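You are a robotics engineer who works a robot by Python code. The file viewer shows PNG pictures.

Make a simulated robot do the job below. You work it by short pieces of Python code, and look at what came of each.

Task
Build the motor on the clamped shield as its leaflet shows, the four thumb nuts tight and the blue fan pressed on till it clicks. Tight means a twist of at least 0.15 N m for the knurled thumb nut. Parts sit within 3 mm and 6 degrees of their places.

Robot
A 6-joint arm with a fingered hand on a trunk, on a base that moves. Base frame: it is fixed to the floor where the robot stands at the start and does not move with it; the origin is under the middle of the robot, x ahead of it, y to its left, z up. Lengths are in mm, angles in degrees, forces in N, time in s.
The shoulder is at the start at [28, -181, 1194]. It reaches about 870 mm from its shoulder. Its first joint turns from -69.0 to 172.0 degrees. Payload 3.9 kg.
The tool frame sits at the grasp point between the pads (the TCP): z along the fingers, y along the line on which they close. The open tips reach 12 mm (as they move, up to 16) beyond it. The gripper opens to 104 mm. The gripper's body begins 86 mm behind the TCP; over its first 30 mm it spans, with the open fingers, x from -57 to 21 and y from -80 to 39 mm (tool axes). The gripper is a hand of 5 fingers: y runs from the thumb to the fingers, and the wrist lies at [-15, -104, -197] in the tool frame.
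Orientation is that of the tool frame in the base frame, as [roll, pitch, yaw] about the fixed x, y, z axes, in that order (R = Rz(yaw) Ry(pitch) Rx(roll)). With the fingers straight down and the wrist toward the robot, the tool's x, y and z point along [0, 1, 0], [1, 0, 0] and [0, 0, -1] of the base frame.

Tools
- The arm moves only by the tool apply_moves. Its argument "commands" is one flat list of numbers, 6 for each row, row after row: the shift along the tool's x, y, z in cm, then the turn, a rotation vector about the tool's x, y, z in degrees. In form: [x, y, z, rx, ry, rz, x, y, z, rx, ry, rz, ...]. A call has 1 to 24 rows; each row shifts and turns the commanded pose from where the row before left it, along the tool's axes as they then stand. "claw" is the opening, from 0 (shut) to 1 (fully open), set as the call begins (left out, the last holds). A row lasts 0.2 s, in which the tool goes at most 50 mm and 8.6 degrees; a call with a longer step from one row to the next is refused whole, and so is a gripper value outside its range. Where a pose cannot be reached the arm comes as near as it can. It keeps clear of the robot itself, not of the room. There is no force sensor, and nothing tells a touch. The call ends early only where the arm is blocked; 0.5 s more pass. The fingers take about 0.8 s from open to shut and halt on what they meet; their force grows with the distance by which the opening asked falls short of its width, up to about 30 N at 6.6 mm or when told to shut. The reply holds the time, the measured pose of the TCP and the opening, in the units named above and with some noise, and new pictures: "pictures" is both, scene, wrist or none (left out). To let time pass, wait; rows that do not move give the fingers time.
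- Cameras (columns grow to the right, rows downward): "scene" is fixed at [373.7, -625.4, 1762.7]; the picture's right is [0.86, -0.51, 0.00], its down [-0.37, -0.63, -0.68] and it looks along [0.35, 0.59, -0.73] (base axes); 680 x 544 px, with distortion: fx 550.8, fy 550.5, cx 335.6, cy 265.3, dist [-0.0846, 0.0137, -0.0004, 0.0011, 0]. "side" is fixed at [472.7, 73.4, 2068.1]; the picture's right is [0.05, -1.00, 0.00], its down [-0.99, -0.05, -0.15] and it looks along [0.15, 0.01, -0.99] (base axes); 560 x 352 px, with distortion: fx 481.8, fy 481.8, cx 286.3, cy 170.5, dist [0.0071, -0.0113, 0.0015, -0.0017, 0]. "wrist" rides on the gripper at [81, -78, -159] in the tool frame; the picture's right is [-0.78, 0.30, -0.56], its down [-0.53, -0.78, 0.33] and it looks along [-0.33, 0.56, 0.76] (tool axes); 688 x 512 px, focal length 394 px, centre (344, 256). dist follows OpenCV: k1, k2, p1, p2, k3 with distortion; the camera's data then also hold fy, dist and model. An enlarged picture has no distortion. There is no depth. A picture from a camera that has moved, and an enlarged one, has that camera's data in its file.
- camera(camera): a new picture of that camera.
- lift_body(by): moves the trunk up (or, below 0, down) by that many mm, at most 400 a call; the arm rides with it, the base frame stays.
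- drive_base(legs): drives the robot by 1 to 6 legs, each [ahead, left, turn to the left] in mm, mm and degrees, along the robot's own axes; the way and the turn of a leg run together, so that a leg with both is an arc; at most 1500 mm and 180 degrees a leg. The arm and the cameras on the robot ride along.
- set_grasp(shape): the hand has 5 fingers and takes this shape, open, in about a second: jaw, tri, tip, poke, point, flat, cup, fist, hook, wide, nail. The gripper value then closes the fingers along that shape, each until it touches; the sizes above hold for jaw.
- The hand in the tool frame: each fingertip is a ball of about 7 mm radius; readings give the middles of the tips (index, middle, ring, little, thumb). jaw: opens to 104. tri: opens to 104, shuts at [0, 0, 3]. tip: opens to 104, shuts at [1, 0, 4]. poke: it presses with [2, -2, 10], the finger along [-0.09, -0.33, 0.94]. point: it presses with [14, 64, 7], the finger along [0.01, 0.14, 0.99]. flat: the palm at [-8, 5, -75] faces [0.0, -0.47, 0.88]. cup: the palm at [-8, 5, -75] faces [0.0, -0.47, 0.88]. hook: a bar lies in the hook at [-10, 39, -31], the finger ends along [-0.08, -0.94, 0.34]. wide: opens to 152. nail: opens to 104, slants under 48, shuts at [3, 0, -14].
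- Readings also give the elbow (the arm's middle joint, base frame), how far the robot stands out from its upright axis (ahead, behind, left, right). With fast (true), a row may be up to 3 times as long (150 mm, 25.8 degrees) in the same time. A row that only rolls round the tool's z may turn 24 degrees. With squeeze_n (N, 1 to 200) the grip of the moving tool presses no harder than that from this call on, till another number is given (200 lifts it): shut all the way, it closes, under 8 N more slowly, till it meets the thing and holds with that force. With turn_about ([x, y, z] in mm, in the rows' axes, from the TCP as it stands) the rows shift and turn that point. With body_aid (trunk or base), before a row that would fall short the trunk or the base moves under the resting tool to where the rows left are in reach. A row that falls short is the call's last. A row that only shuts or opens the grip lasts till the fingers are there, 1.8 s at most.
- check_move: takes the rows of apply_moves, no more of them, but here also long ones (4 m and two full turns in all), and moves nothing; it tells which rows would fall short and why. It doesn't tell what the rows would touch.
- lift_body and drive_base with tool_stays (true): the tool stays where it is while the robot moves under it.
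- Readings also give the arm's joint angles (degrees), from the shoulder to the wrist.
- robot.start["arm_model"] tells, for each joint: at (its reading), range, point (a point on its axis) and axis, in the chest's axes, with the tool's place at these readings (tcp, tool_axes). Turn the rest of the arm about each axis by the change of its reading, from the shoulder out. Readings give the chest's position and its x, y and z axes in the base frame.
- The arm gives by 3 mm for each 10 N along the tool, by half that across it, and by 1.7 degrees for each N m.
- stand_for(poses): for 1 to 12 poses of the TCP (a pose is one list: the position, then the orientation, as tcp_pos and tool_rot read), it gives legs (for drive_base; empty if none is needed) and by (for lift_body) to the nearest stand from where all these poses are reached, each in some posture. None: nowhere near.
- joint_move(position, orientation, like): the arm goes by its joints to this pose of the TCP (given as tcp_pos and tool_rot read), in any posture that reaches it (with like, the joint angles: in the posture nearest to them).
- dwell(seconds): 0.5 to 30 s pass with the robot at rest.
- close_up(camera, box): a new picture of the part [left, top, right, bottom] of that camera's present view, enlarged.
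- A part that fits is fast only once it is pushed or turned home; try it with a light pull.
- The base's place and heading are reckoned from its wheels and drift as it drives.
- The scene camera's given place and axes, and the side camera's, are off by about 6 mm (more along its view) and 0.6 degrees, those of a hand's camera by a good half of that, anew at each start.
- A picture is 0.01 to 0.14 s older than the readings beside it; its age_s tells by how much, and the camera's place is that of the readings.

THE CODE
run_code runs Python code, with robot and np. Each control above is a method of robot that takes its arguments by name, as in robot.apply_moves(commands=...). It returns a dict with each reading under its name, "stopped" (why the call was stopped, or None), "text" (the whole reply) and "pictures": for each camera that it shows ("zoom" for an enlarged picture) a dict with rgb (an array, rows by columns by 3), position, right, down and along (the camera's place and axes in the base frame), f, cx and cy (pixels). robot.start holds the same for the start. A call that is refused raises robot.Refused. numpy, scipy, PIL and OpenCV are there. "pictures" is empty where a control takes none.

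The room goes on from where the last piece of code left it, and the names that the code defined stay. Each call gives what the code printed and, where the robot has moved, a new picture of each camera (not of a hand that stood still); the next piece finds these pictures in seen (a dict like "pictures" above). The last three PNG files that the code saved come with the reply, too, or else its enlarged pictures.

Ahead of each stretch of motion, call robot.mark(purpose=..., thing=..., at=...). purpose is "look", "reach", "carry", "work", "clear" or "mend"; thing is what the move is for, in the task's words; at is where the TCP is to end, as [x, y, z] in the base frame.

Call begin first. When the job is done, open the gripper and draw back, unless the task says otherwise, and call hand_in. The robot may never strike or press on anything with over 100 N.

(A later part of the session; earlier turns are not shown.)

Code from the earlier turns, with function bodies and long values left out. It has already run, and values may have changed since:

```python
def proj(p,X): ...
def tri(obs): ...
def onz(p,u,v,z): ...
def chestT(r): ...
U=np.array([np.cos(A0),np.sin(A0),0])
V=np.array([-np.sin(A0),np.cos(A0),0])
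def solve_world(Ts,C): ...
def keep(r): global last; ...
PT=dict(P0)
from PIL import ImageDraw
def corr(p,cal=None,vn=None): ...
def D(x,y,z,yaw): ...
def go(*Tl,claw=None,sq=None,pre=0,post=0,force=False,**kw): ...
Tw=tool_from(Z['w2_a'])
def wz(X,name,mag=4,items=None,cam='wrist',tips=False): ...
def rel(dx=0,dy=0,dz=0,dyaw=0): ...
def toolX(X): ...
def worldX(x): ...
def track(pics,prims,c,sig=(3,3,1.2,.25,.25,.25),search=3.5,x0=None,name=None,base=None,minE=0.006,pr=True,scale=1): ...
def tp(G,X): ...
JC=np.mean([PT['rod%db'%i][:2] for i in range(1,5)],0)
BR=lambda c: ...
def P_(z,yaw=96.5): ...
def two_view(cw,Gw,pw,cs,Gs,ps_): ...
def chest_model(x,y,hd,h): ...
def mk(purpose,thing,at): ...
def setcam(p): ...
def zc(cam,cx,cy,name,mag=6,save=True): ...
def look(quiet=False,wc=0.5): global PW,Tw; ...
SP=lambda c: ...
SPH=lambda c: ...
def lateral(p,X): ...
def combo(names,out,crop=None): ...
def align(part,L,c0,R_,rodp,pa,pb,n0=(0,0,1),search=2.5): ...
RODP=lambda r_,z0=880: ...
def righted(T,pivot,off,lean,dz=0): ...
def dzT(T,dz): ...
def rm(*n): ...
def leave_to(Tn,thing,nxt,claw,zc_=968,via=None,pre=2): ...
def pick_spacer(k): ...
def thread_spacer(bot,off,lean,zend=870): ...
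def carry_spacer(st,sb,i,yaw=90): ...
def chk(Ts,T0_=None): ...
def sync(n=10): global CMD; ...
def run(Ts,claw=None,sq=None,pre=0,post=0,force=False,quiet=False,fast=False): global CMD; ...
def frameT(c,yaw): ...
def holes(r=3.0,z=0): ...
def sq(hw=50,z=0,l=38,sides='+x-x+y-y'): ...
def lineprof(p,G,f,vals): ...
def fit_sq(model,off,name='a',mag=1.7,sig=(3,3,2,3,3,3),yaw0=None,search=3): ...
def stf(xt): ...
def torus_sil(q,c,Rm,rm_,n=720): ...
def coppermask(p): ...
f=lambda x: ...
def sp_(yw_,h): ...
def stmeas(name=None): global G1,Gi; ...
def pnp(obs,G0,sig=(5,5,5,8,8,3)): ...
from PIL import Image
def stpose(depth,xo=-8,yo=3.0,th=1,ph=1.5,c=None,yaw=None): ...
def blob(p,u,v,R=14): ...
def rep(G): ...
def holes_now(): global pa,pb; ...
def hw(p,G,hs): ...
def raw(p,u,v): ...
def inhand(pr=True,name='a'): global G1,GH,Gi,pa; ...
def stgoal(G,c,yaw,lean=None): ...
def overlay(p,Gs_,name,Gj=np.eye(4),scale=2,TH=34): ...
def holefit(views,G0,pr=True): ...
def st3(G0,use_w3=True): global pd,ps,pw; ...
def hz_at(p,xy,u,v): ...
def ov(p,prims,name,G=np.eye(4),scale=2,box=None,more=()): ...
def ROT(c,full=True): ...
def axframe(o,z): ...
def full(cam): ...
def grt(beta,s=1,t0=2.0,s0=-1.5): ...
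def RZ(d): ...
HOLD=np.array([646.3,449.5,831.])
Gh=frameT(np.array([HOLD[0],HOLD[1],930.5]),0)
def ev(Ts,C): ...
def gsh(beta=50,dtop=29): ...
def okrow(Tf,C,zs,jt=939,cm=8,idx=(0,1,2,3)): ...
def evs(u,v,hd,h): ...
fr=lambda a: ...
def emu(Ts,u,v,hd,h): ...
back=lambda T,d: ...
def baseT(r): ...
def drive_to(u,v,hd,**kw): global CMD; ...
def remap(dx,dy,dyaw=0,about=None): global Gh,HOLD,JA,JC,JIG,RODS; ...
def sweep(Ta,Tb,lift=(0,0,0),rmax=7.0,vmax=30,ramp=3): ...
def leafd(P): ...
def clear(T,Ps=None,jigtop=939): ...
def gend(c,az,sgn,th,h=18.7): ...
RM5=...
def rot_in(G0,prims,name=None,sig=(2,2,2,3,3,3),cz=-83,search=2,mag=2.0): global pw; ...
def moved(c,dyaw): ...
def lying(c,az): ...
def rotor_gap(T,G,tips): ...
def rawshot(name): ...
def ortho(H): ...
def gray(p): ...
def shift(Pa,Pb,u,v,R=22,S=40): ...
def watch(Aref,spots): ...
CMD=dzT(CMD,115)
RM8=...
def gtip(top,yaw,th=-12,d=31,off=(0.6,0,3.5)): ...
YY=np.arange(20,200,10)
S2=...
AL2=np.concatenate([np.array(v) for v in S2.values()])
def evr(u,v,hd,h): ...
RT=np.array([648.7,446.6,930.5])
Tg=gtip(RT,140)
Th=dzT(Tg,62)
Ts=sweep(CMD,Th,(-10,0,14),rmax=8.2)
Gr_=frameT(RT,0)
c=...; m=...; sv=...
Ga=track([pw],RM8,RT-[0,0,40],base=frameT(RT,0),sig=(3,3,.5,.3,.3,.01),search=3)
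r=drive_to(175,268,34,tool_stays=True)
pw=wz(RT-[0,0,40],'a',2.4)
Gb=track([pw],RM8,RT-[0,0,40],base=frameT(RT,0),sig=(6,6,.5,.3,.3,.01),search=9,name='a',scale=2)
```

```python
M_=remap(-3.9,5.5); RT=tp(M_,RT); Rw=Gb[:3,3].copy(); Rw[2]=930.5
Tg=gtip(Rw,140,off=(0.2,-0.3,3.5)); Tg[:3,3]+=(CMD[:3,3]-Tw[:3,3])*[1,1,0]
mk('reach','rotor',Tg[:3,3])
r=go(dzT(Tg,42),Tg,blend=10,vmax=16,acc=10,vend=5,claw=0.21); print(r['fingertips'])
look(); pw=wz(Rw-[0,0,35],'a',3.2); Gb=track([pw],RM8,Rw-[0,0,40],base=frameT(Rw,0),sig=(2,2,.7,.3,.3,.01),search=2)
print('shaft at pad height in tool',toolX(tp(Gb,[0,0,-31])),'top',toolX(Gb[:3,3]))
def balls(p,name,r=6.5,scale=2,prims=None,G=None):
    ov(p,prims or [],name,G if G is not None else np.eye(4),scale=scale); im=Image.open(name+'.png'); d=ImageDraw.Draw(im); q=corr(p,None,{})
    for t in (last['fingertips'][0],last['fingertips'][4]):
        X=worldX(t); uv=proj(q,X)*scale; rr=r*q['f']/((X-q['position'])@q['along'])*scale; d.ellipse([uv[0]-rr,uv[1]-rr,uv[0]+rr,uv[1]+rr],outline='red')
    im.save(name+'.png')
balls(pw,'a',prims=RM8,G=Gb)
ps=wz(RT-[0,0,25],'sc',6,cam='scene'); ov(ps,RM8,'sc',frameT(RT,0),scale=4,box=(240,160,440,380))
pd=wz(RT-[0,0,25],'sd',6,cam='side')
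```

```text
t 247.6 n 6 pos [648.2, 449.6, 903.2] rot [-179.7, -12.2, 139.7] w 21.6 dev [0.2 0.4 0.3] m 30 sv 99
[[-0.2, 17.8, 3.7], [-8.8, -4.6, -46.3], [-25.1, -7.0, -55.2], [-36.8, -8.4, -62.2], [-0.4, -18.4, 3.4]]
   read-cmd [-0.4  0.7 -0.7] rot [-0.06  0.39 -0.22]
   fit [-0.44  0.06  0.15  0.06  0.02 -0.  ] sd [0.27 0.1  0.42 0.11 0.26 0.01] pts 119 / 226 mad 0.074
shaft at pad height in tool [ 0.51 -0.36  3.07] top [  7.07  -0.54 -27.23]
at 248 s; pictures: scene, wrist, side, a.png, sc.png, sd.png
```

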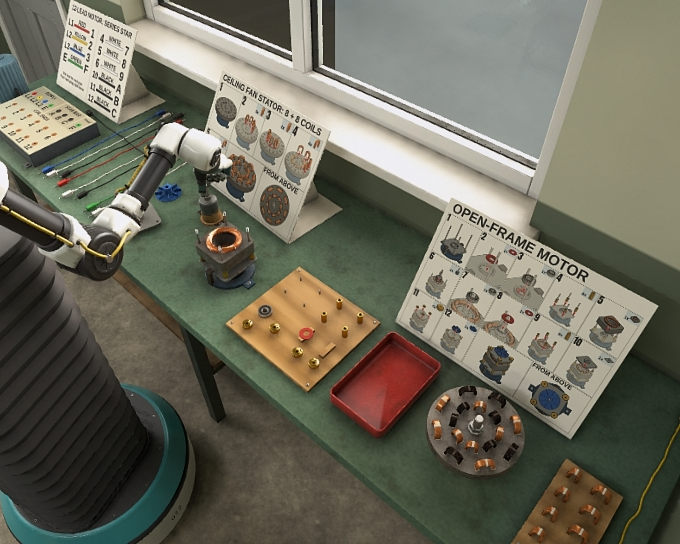

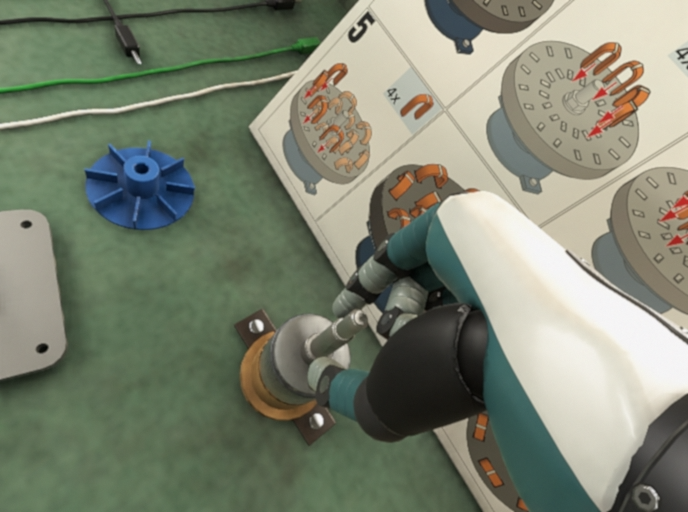

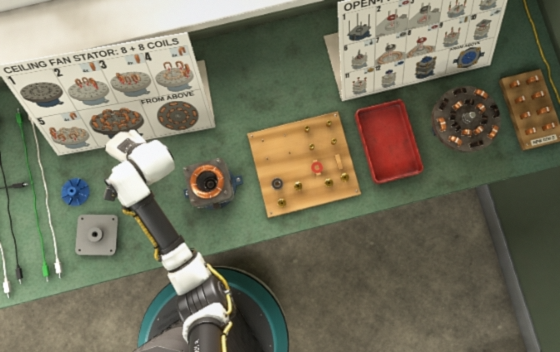

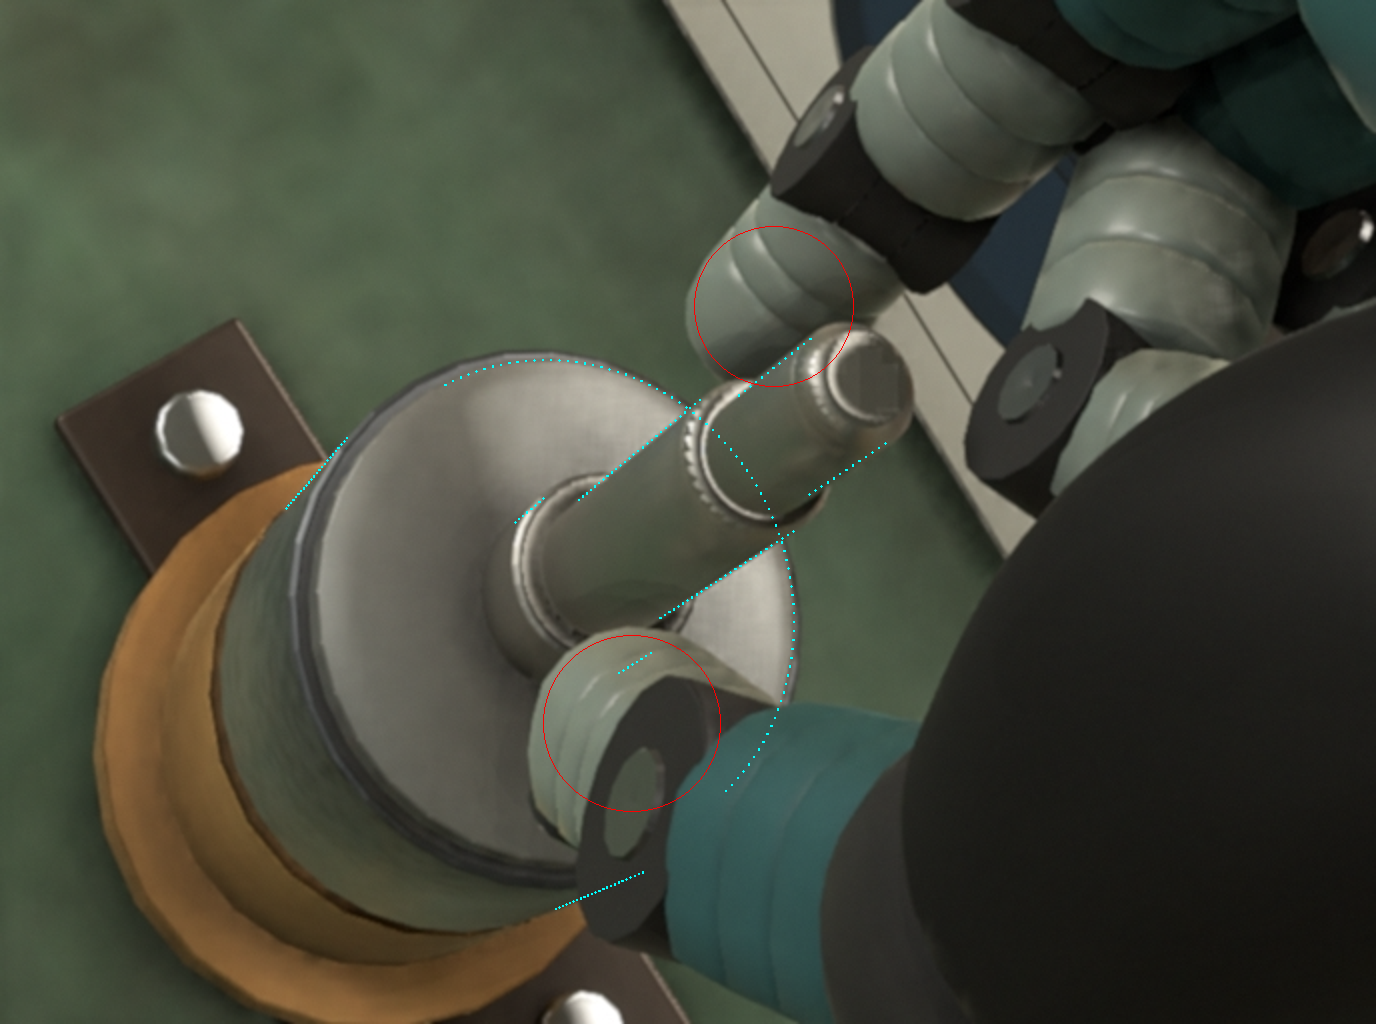

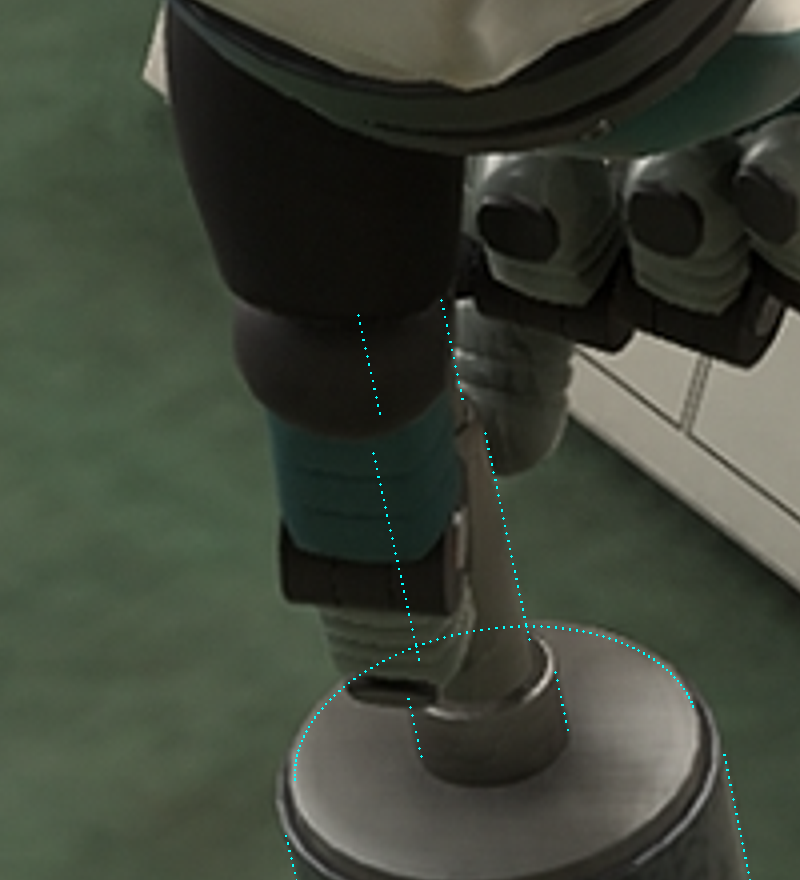

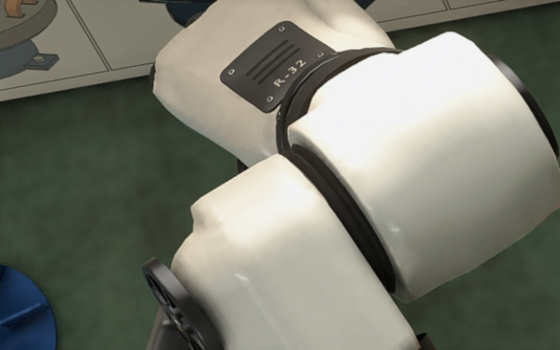

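```python
def rawshot(box=(260,270,420,420)):
    p=robot.close_up(camera='wrist',box=list(box))['pictures']; return list(p.values())[0]
r=run([rel(*(CMD[:3,0]*0.3))],claw=0,sq=200,post=1); print(r['fingertips'],r['gripper_width'])
A0=rawshot()
r=go(rel(0,0,7),vmax=3,acc=3); print(r['fingertips'])
A1=rawshot()
r=keep(robot.dwell(seconds=2.0)); print(r['time'],r['gripper_width'],r['fingertips'])
A2=rawshot()
Image.fromarray(np.hstack([np.array(A['rgb']) for A in (A0,A1,A2)])).save('d.png')
im=np.dstack([np.array(A1['rgb']).mean(2),np.array(A2['rgb']).mean(2),np.array(A2['rgb']).mean(2)]); Image.fromarray(np.clip(im*1.5,0,255).astype('uint8')).resize((1376,1024)).save('e.png')
ps=wz(RT-[0,0,45],'sc',6,cam='scene'); ov(ps,RM8,'sc',frameT(RT+[0,0,7],0),scale=4,box=(240,120,440,400))
```

```text
t 248.9 n 2 pos [648.6, 449.3, 902.7] rot [-179.7, -12.1, 139.8] w 6.7 dev [ 0.9 -0.1 -0.2] m 30 sv 102
[[1.4, 9.4, 4.1], [-9.1, -3.7, -52.1], [-25.0, -6.9, -58.8], [-35.6, -7.3, -64.9], [-0.4, -10.1, 2.0]] 6.7
t 250.1 n 3 pos [649.0, 448.8, 908.2] rot [-179.8, -12.1, 139.9] w 5.4 dev [ 1.3 -0.6 -1.7] m 30 sv 102
[[0.6, 8.2, 4.2], [-9.1, -1.9, -58.5], [-24.7, -3.0, -65.8], [-36.7, -6.5, -71.5], [-2.4, -10.6, 2.4]]
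252.1 4.8 [[1.6, 9.3, 3.1], [-8.1, -1.7, -59.3], [-24.7, -3.0, -65.8], [-36.7, -6.5, -71.5], [-1.0, -10.6, 2.7]]
at 252 s; pictures: scene, wrist, side, e.png, sc.png
```

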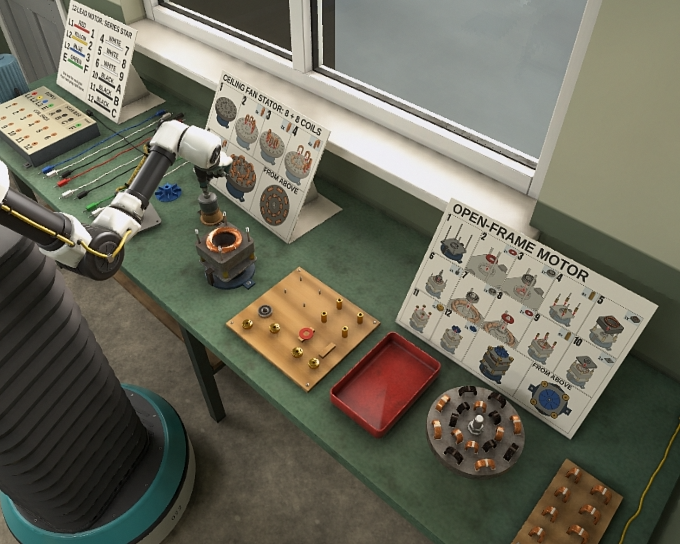

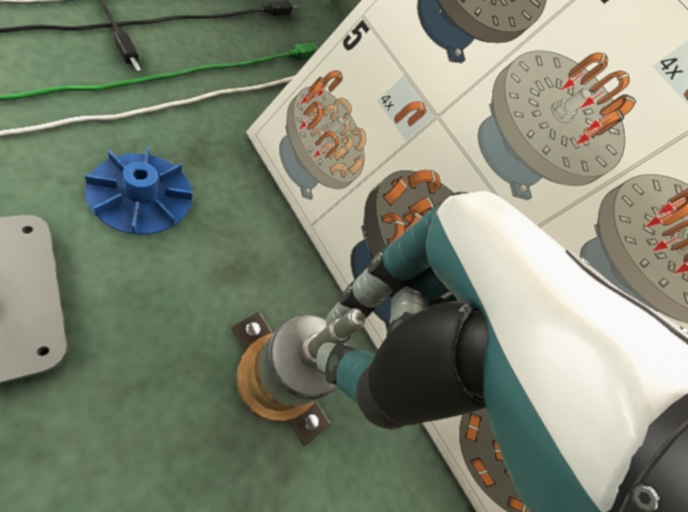

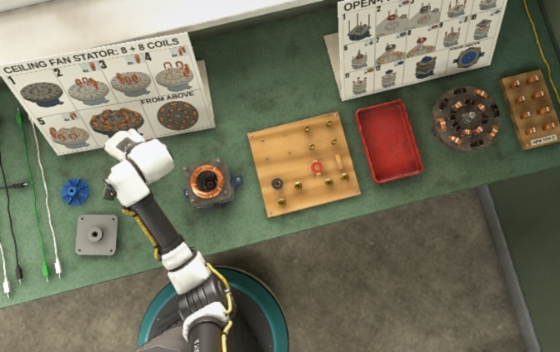

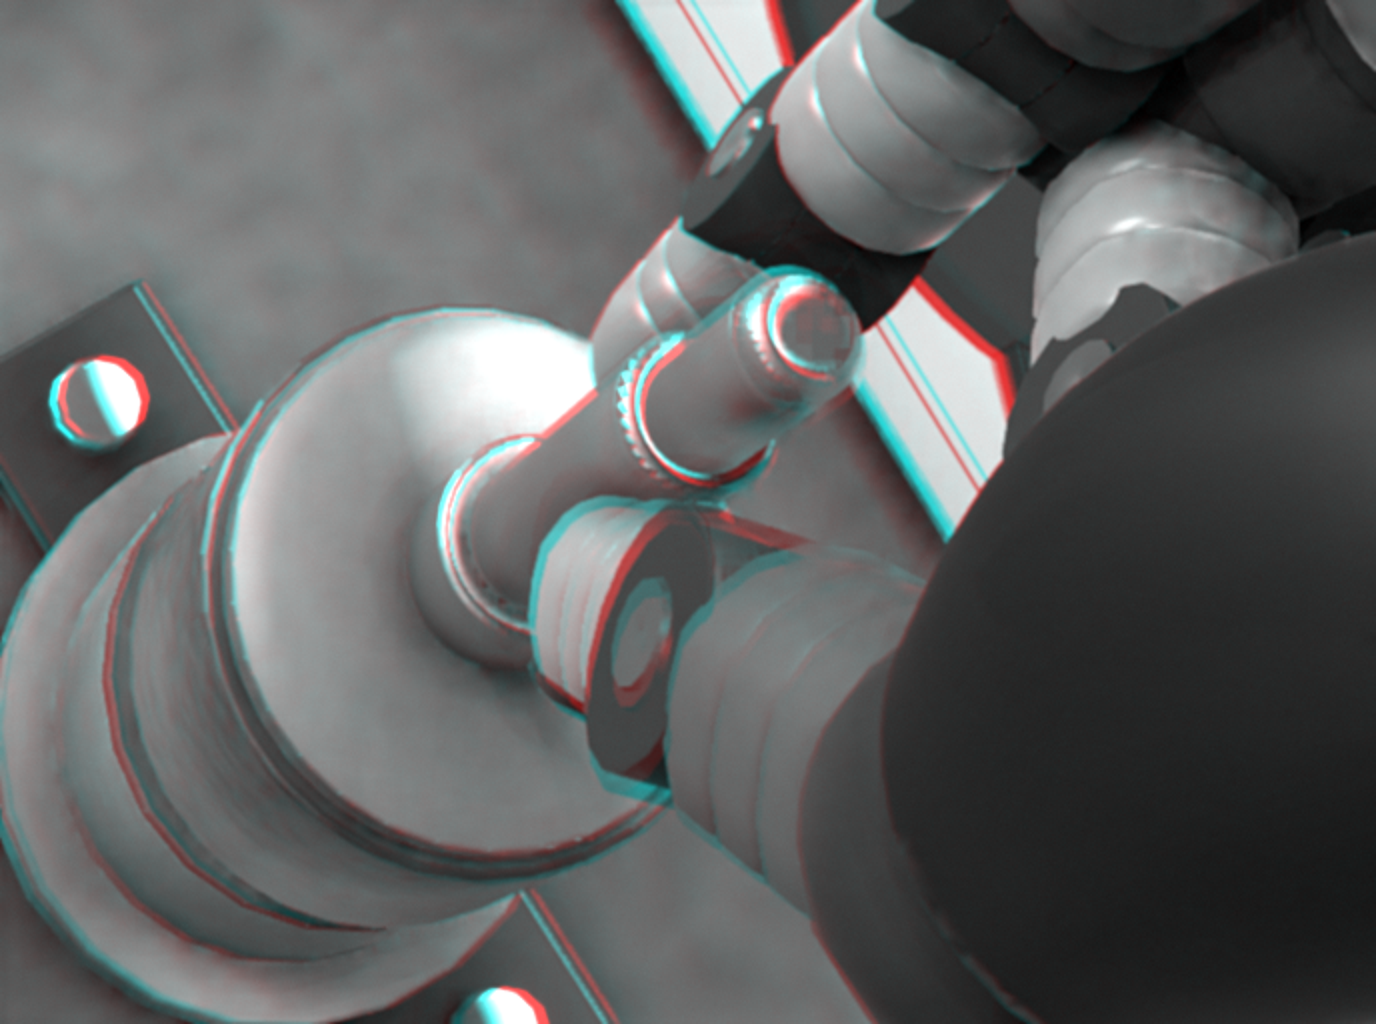

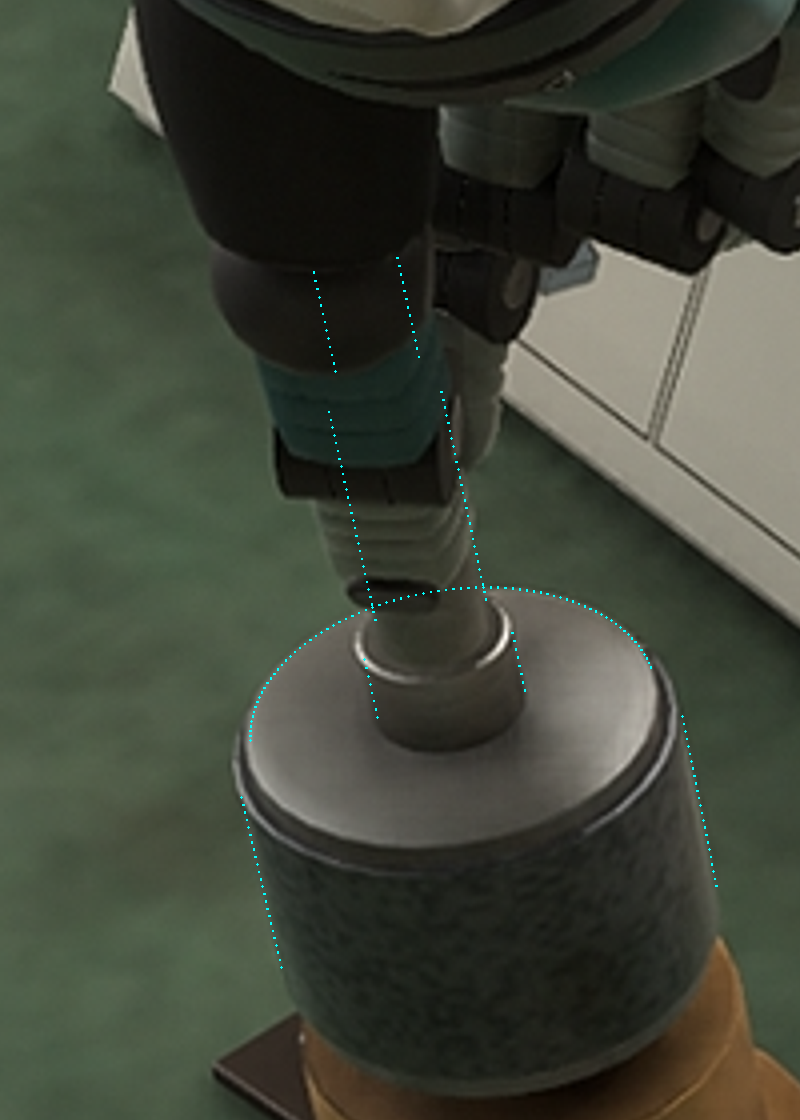

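```python
mk('carry','rotor',[*JC,935])
r=go(rel(0,0,18),vmax=6,acc=3); print(r['fingertips'])
A3=rawshot(); im=np.dstack([np.array(A2['rgb']).mean(2),np.array(A3['rgb']).mean(2),np.array(A3['rgb']).mean(2)]); Image.fromarray(np.clip(im*1.5,0,255).astype('uint8')).resize((1376,1024)).save('e.png')
look(); G0=frameT(worldX([6.8,-0.5,-27.2]),0)
pw=wz(worldX([0,0,15]),'a',2.6); Gw=track([pw],RM8,tp(G0,[0,0,-31]),base=G0,sig=(1.5,1.5,1,4,4,.01),search=2,name='a',scale=2); GHr=np.linalg.inv(Tw)@Gw
print('pad point',tp(GHr,[0,0,-31]),'lean',np.degrees(Gw[:2,2]))
G0=frameT(RT+[0,0,25],0); ps=wz(RT-[0,0,35],'sc',6,cam='scene'); Gf=track([ps],RM8[2:],tp(G0,[0,0,-31]),base=G0,sig=(1,1,1,4,4,.01),search=2); print(Gf[:3,3]-RT,'lean',np.degrees(Gf[:2,2])); ov(ps,RM8,'sc',Gf,scale=4,box=(240,120,440,440))
```

```text
t 253.7 n 5 pos [648.9, 449.6, 928.3] rot [-179.9, -12.1, 139.9] w 0.0 dev [1.2 0.2 0.4] m 30 sv 101
[[2.6, 1.5, 2.7], [-7.4, -3.9, -47.8], [-24.4, -6.8, -57.3], [-36.1, -9.2, -63.3], [12.5, 0.7, -0.6]]
   read-cmd [-0.   0.8 -0.1] rot [-0.01  0.25 -0.16]
   fit [ 0.38 -1.38  0.14 -0.22 -0.89 -0.  ] sd [1.1  0.44 0.85 0.63 1.49 0.01] pts 33 / 226 mad 0.187
pad point [-0.87 -1.23  2.71] lean [-0.89  0.22]
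   fit [ 0.31  0.09  0.24  1.52 -3.67 -0.  ] sd [0.79 0.95 0.91 1.57 1.07 0.01] pts 15 / 144 mad 0.398
[-1.67 -0.73 25.16] lean [-3.67 -1.52]
at 254 s; pictures: scene, wrist, side, e.png, a.png, sc.png
```

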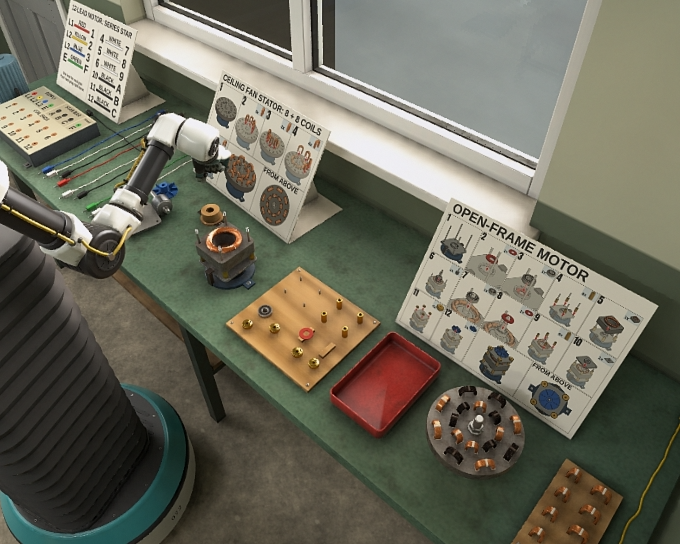

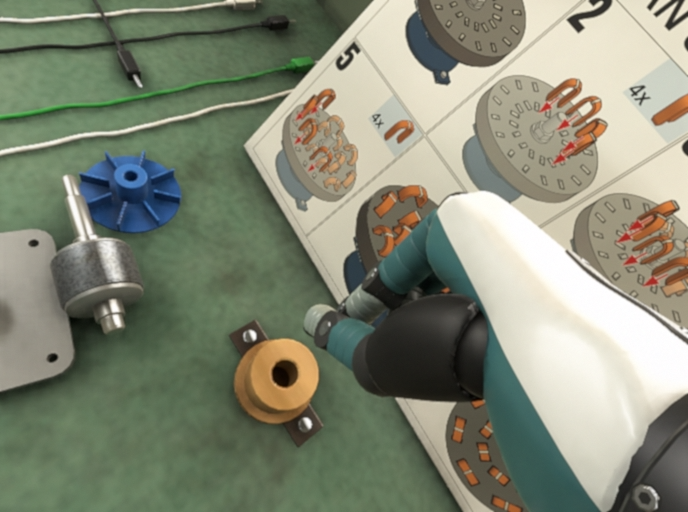

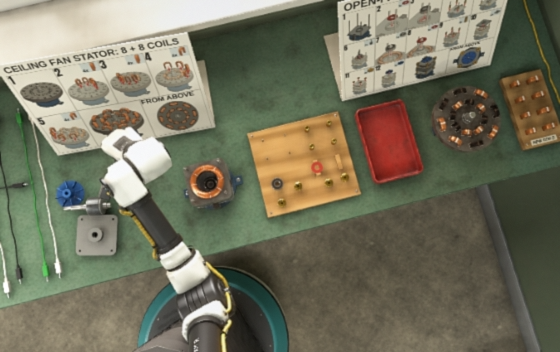

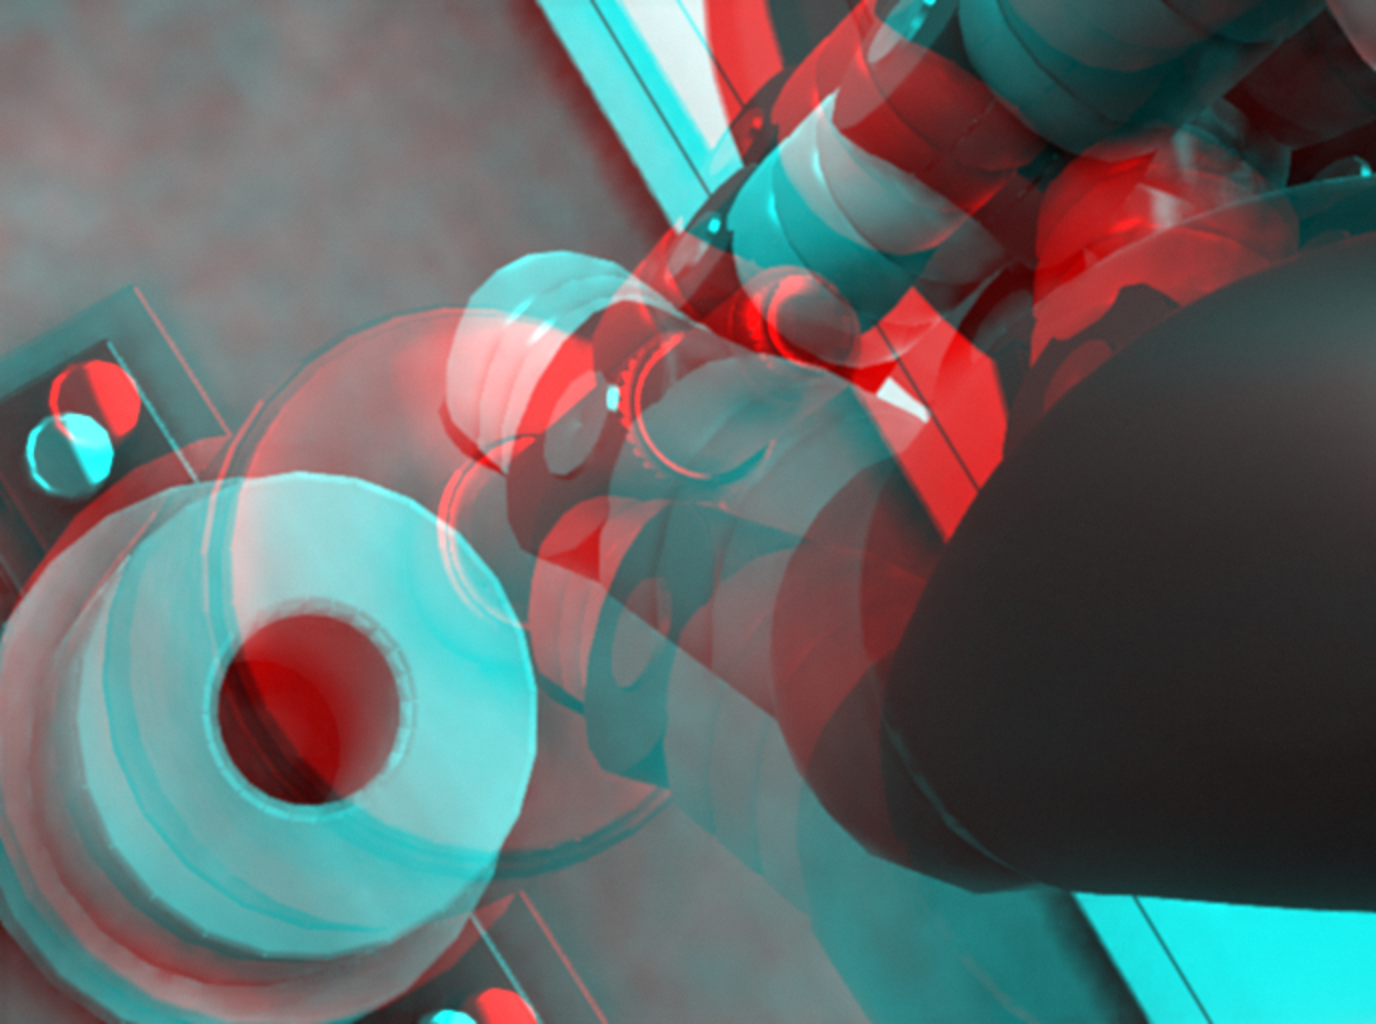

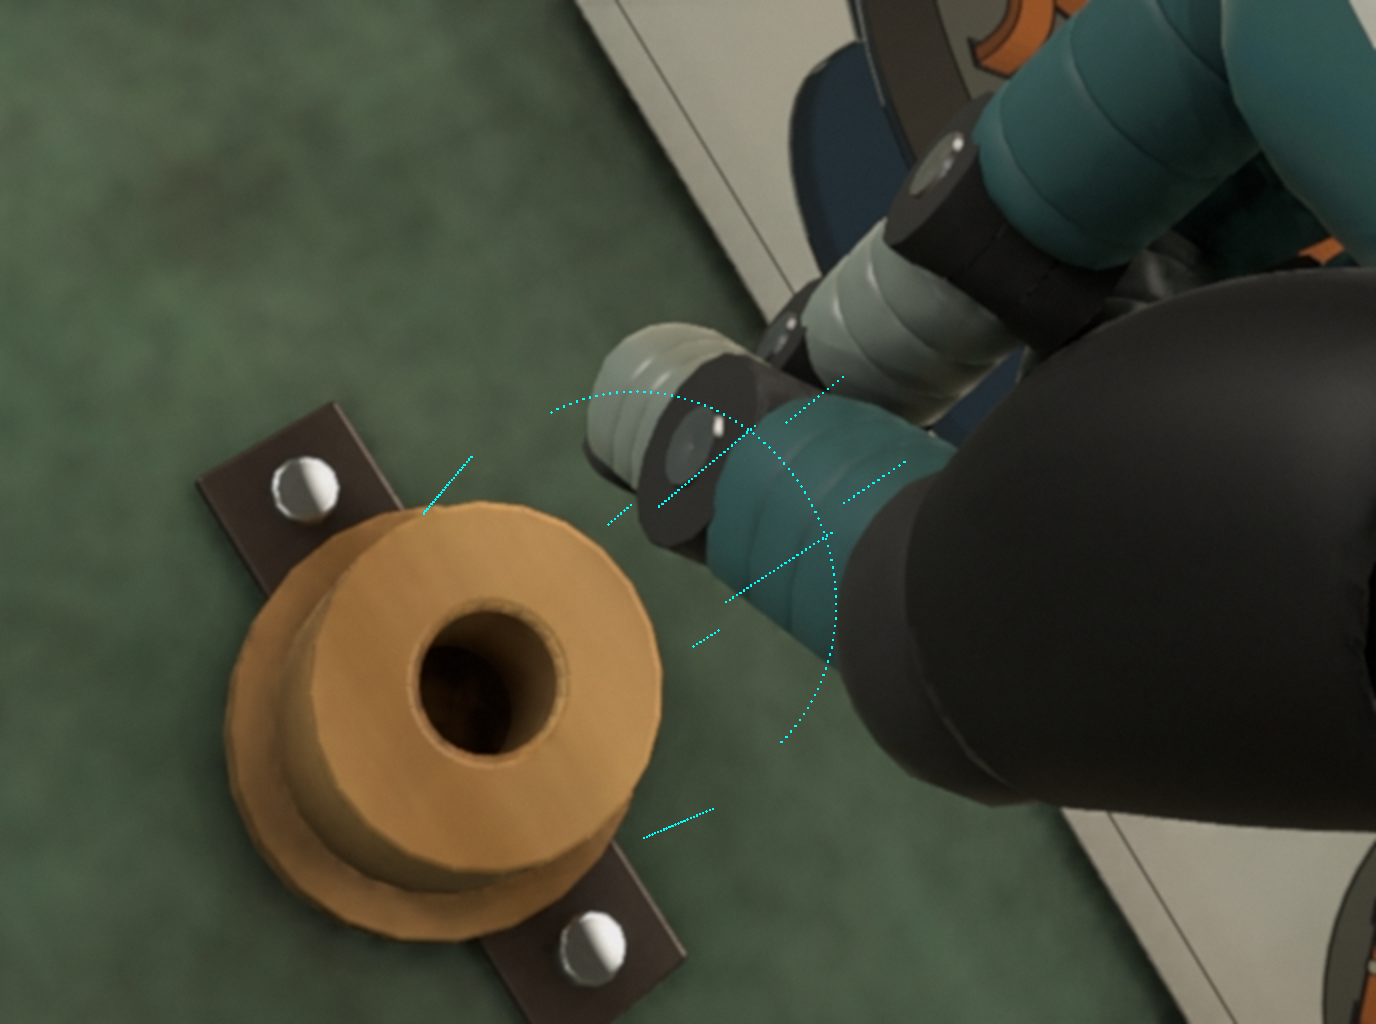

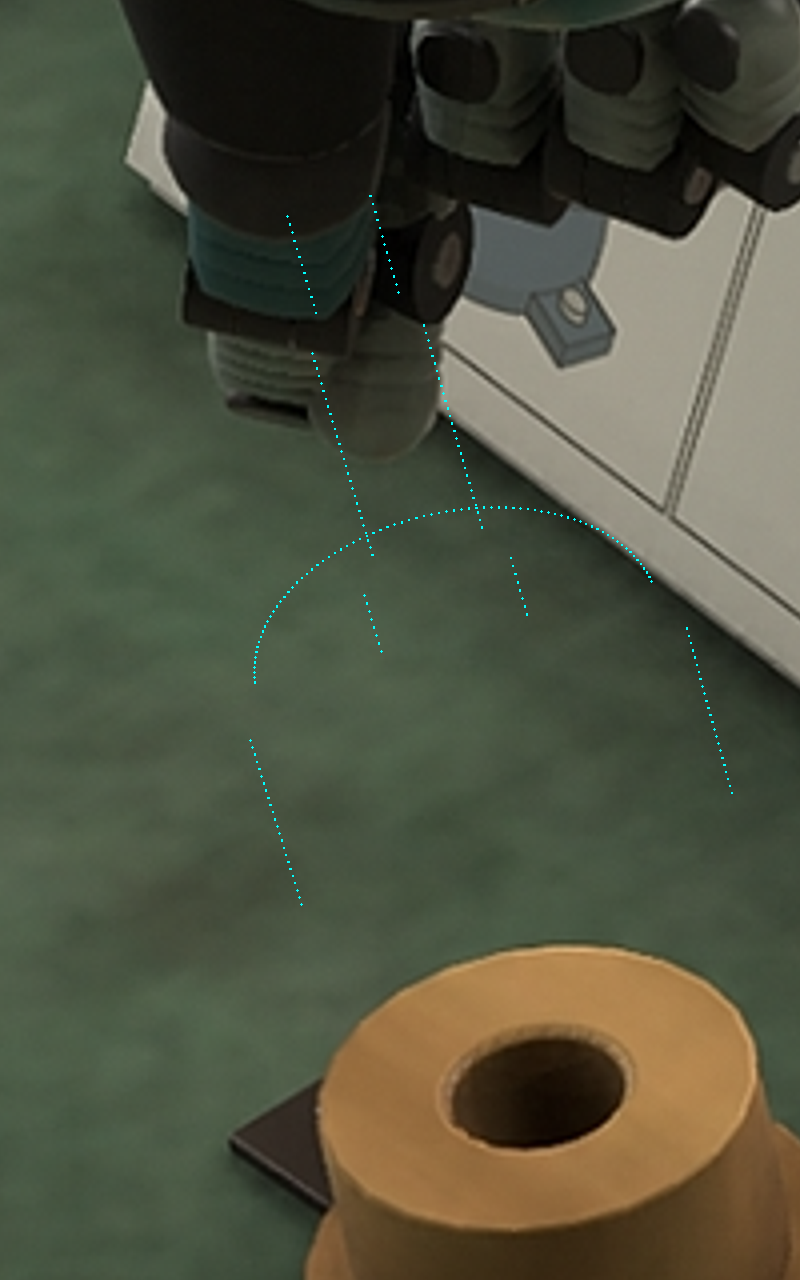

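```python
cz=np.array([550,555,822.])
pw=wz(cz,'a',2.4); ps=wz(cz,'sc',6,cam='scene'); pd=wz(cz,'sd',6,cam='side')
print(PT['fan'],PT['top'],[PT['th%d'%i] for i in (1,2,3,4)])
```

```text
[581.88 613.49 825.63] [473.31 543.35 825.14] [array([512.46, 584.16, 813.54]), array([514.17, 504.16, 813.54]), array([434.24, 502.41, 813.54]), array([432.56, 582.51, 813.54])]
at 254 s; pictures: a.png, sc.png, sd.png
```

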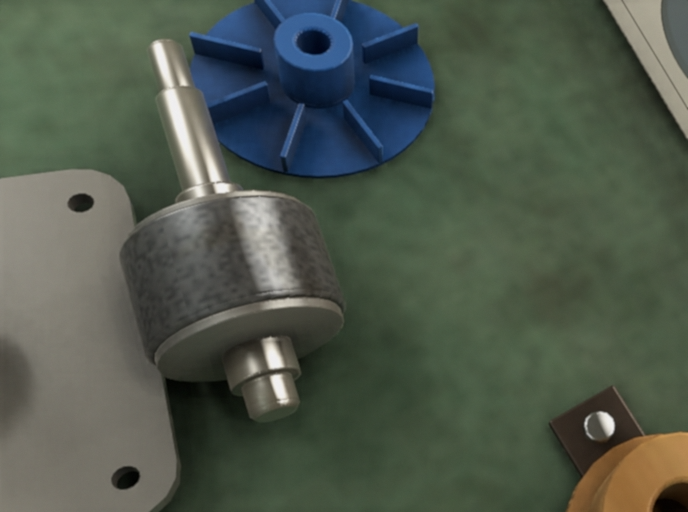

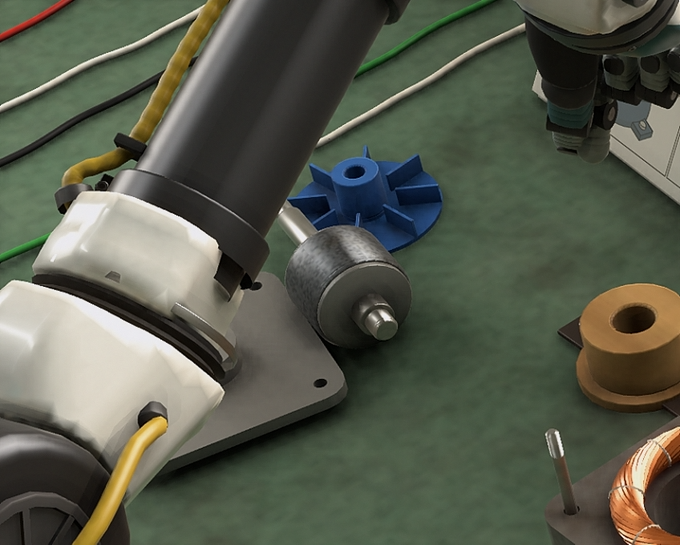

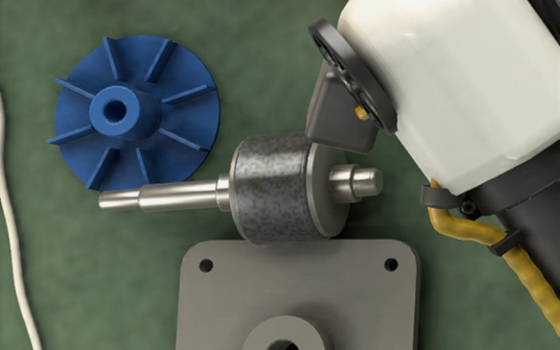

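```python
qq=[corr(p,None,{}) for p in (pw,ps,pd)]
tipS,e2=tri([(qq[1],386,328),(qq[2],378,181)]); print('short tip',tipS,e2,'wrist',onz(qq[0],273,409,tipS[2]))
tipL=onz(qq[2],100,201,tipS[2]); print('long',tipL,'wrist',onz(qq[0],165,44,tipS[2]))
fan,e=tri([(qq[1],355,171),(qq[2],114,111)]); print('fan',fan,e,'wrist',onz(qq[0],313,41,fan[2]))
h2,e=tri([(qq[1],320,383),(qq[2],391,265)]); print('th2',h2,e,'wrist',onz(qq[0],125,477,h2[2])); h1=onz(qq[2],205.5,265,h2[2]); print('th1',h1,'wrist',onz(qq[0],80.5,202,h2[2]))
a_=tipL-tipS; azr=np.degrees(np.arctan2(a_[1],a_[0])); a_/=np.linalg.norm(a_); cb=tipS+39*a_
Gl=track([pd,ps],RM5[:3]+[('circ',[0,0,-101],21.5),('cyl',[0,0],7.9,-111,-103,1.0)],cb,base=lying(cb,azr),sig=(1,1,1,.5,.5,1),search=0,name='sd',scale=2); rm('sd1')
cb=tp(Gl,[0,0,-83]); azr=np.degrees(np.arctan2(Gl[1,2],Gl[0,2])); print(cb,azr)
PT['fan']=np.array([fan[0],fan[1],825.6]); ov(ps,RM5,'sc',Gl); rm('a')
```

```text
short tip [549.37 509.02 826.87] [0.04192940440720793, 0.04192940440732551] wrist [550.42 508.08 826.87]
long [536.21 627.46 826.87] wrist [537.68 624.48 826.87]
fan [575.53 626.16 825.62] [0.25919771681263726, 0.25919771681290144] wrist [576.19 624.06 825.62]
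th2 [514.23 504.82 813.62] [0.06385015367488052, 0.06385015367503095] wrist [515.95 502.64 813.62]
th1 [511.12 584.98 813.62] wrist [512.19 582.48 813.62]
   fit [-0.44 -1.43  0.53 -0.84 -0.09 -0.24] sd [0.08 0.16 0.26 0.25 0.5  0.12] pts 203 / 640 mad 0.22
[544.62 546.35 827.41] 96.0949809254576
at 254 s; pictures: sd.png, sc.png
```

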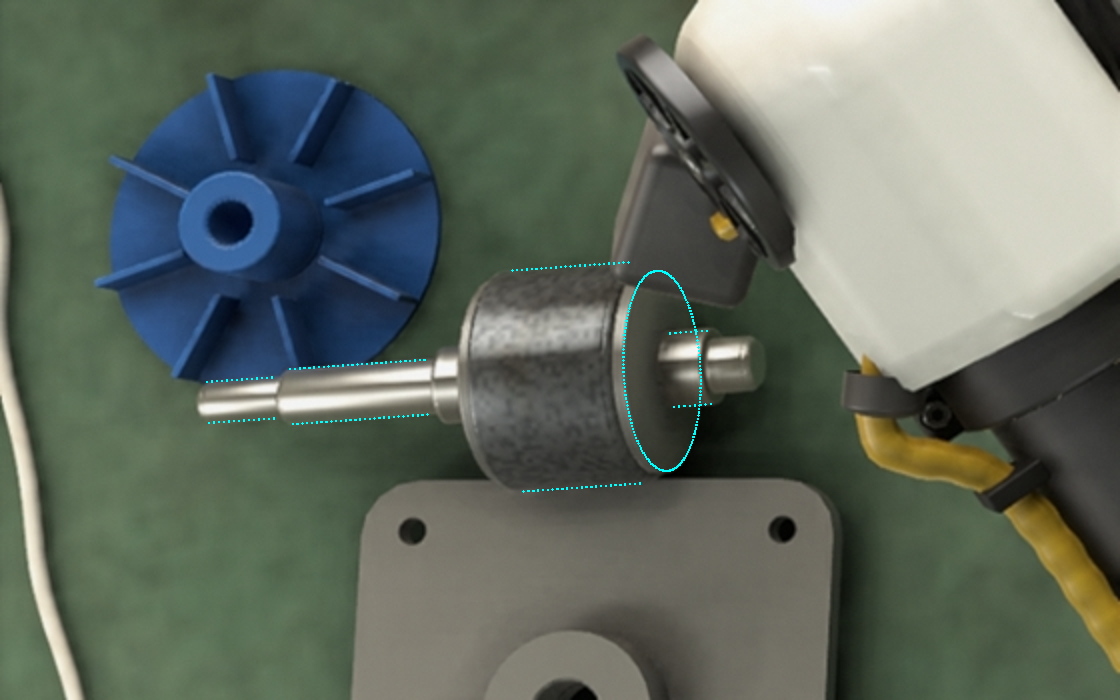

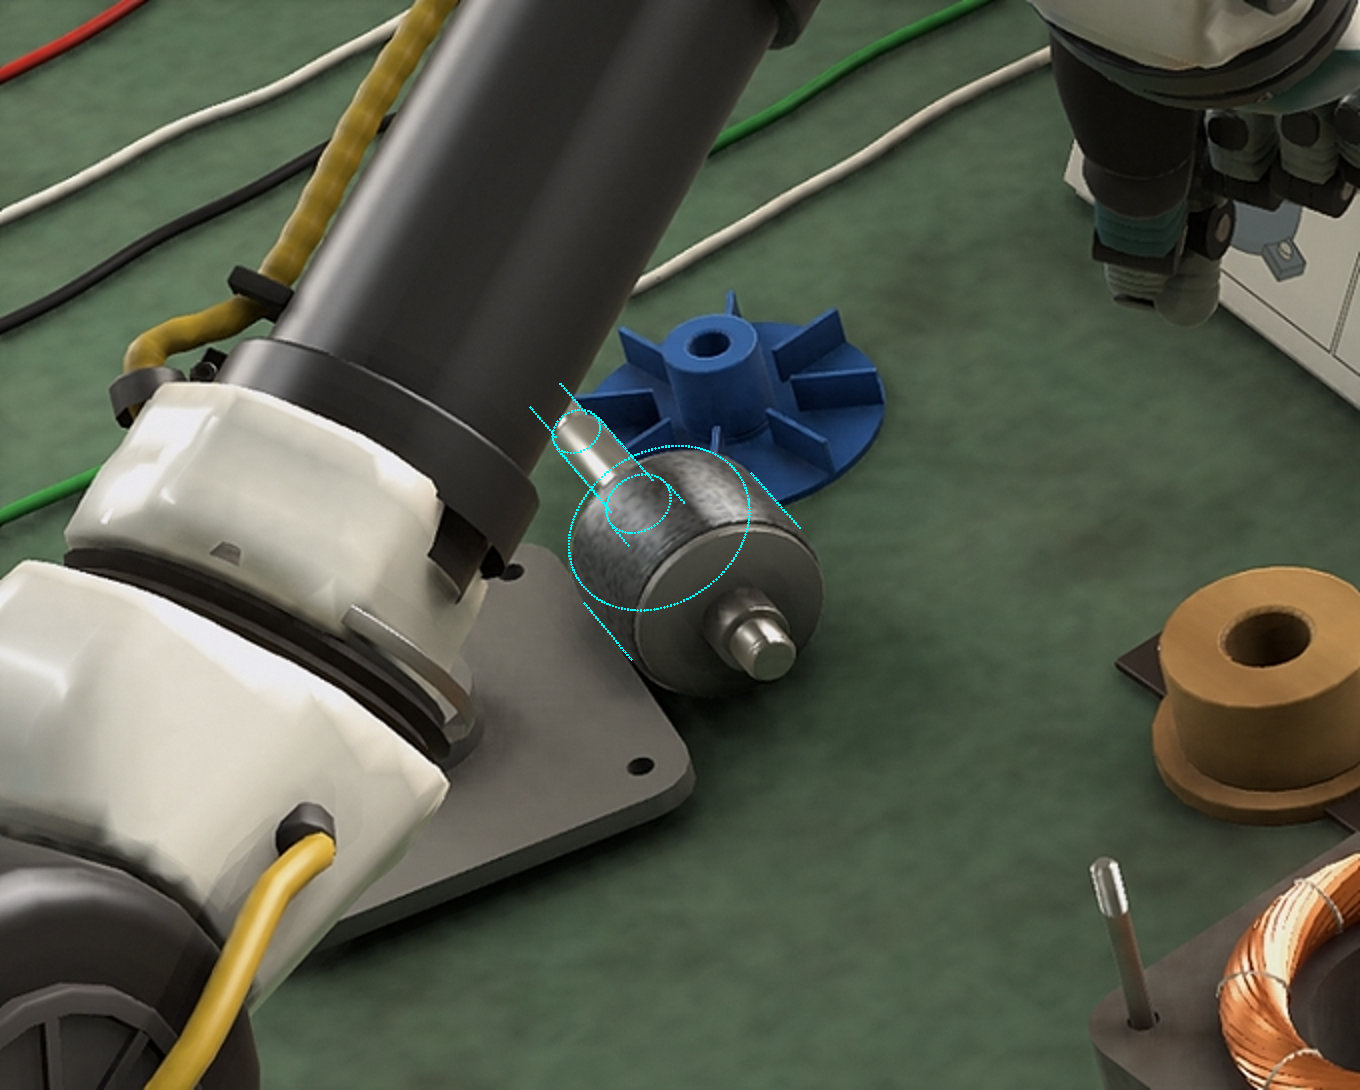

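```python
cb=np.array([544.8,547,826.5]); Gl0=lying(cb,96.1); GRT=grt(67,t0=-2.0); Tpk=Gl0@RZ(4)@GRT
GP=[100,110,120,130,140]
Tpl=[Gh@RZ(g)@GRT for g in GP]
AL=np.array([Tpk,dzT(Tpk,55)]+Tpl+[dzT(T,35) for T in Tpl])
for u in (60,100,140,175):
  for v in (268,350,430,520):
    for hd in (35,45,55,65):
      o=[]
      for h in (-20,30,90):
        B=u*U[:2]+v*V[:2]; Q,m,sv,Ps=solve_world(AL,chest_model(B[0],B[1],hd,h)); ok=(m>6)&(sv>35)&(Q[:,1]>1)
        pl=[g+90 for g,a,b in zip(GP,ok[2:7],ok[7:]) if a and b]
        if ok[0] and ok[1] and pl: o.append((h,int(m[:2].min()),int(Q[0,1]),pl[0],pl[-1]))
      if o: print((u,v,hd),o)
```

```text
(60, 268, 65) [(30, 11, 6, 220, 220)]
(60, 350, 55) [(-20, 8, 3, 190, 230), (30, 15, 3, 200, 230)]
(60, 430, 45) [(-20, 13, 1, 190, 230)]
(60, 520, 45) [(-20, 10, 14, 190, 210), (30, 17, 13, 200, 200)]
(100, 268, 65) [(30, 7, 3, 210, 220)]
(100, 520, 45) [(-20, 6, 13, 190, 200)]
at 254 s; pictures: none, as the robot has not moved
```

```python
res=[]
for u in (10,35,60):
  for v in (340,400,460,520):
    for hd in (42,47,52,57):
      for h in (-10,25,60):
        B=u*U[:2]+v*V[:2]; Q,m,sv,Ps=solve_world(AL,chest_model(B[0],B[1],hd,h)); ok=(m>10)&(sv>42)&(Q[:,1]>3)
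        pl=[g+90 for g,a,b in zip(GP,ok[2:7],ok[7:]) if a and b]
        if ok[0] and ok[1] and pl: print((u,v,hd,h),int(m[:2].min()),int(sv[:2].min()),int(Q[0,1]),pl)
```

```text
(10, 340, 57, -10) 13 98 8 [200, 210, 220, 230]
(10, 400, 52, -10) 15 101 9 [200, 210, 220, 230]
(10, 400, 52, 25) 20 96 8 [220]
(10, 460, 42, -10) 21 99 3 [190, 200, 210, 220, 230]
(10, 460, 42, 25) 26 92 3 [210, 220]
(10, 460, 47, -10) 17 101 10 [190, 200, 210, 220, 230]
(10, 460, 47, 25) 22 97 9 [210, 220]
(10, 520, 42, -10) 20 100 11 [190, 200, 210, 220]
(10, 520, 42, 25) 25 97 10 [210]
(10, 520, 47, -10) 16 95 18 [200, 210]
(35, 340, 57, -10) 11 105 7 [200, 210, 220, 230]
(35, 400, 52, -10) 12 106 7 [190, 200, 210, 220, 230]
(35, 460, 47, -10) 14 105 9 [190, 200, 210, 220, 230]
(35, 460, 47, 25) 19 103 8 [210, 220]
(35, 520, 42, -10) 16 103 10 [190, 200, 210, 220]
(35, 520, 42, 25) 22 102 9 [210, 220]
(60, 400, 52, -10) 10 107 6 [190, 200, 210, 220]
(60, 460, 47, -10) 11 103 7 [190, 200, 210, 220]
(60, 520, 42, -10) 14 100 9 [190, 200, 210, 220]
(60, 520, 42, 25) 19 103 9 [210]
at 254 s; pictures: none, as the robot has not moved
```

```python
print(emu([D(500,620,930,130),dzT(Tpk,55),Tpk,dzT(Tpk,50),dzT(Gh@RZ(116)@GRT,35),Gh@RZ(116)@GRT],35,470,46,0))
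mk('mend','rotor',Tpk[:3,3])
r=keep(robot.set_grasp(shape='tri'))
r=drive_to(35,470,46)
r=keep(robot.lift_body(by=-145,tool_stays=True)); print(r['stopped'],r['tcp_pos'],r['tool_rot'],r['joint angles'],r['trunk travel left (down, up)'])
sync(); look()
Tpre=dzT(Tpk,52); Ts=sweep(CMD,Tpre,(0,0,15),rmax=8); Q,m,sv,c=ev(Ts+[Tpk],chestT(last)); print(len(Ts),c.min(0).round(),m.min(),sv.min(),Q[:,1].min(),chk(Ts)['text'].split('\n')[0])
```

```text
every row is in reach
[-54.166444408754074, 235.37630400444624, 11.700000000000003]
None 257.5 [-103.9, 455.0, 45.7] [422.1, 699.9, 927.6] [-179.7, -12.3, 151.2]
None [420.0, 701.3, 930.1] [-179.8, -12.2, 151.3] [33.0, 9.7, 0.0, 110.2, 29.2, -102.9, 2.4] [-300.0, 158.0]
   sync [ 4.67  4.13 -0.25]
   read-cmd [-0.2  0.7  1.4] rot [-0.09  0.27 -0.1 ]
11 [ 37. 197. 108.  17.  77.] 9.490629158032121 76.14720411834054 8.14652241912628 every row is in reach
at 262 s; pictures: scene, wrist, side
```

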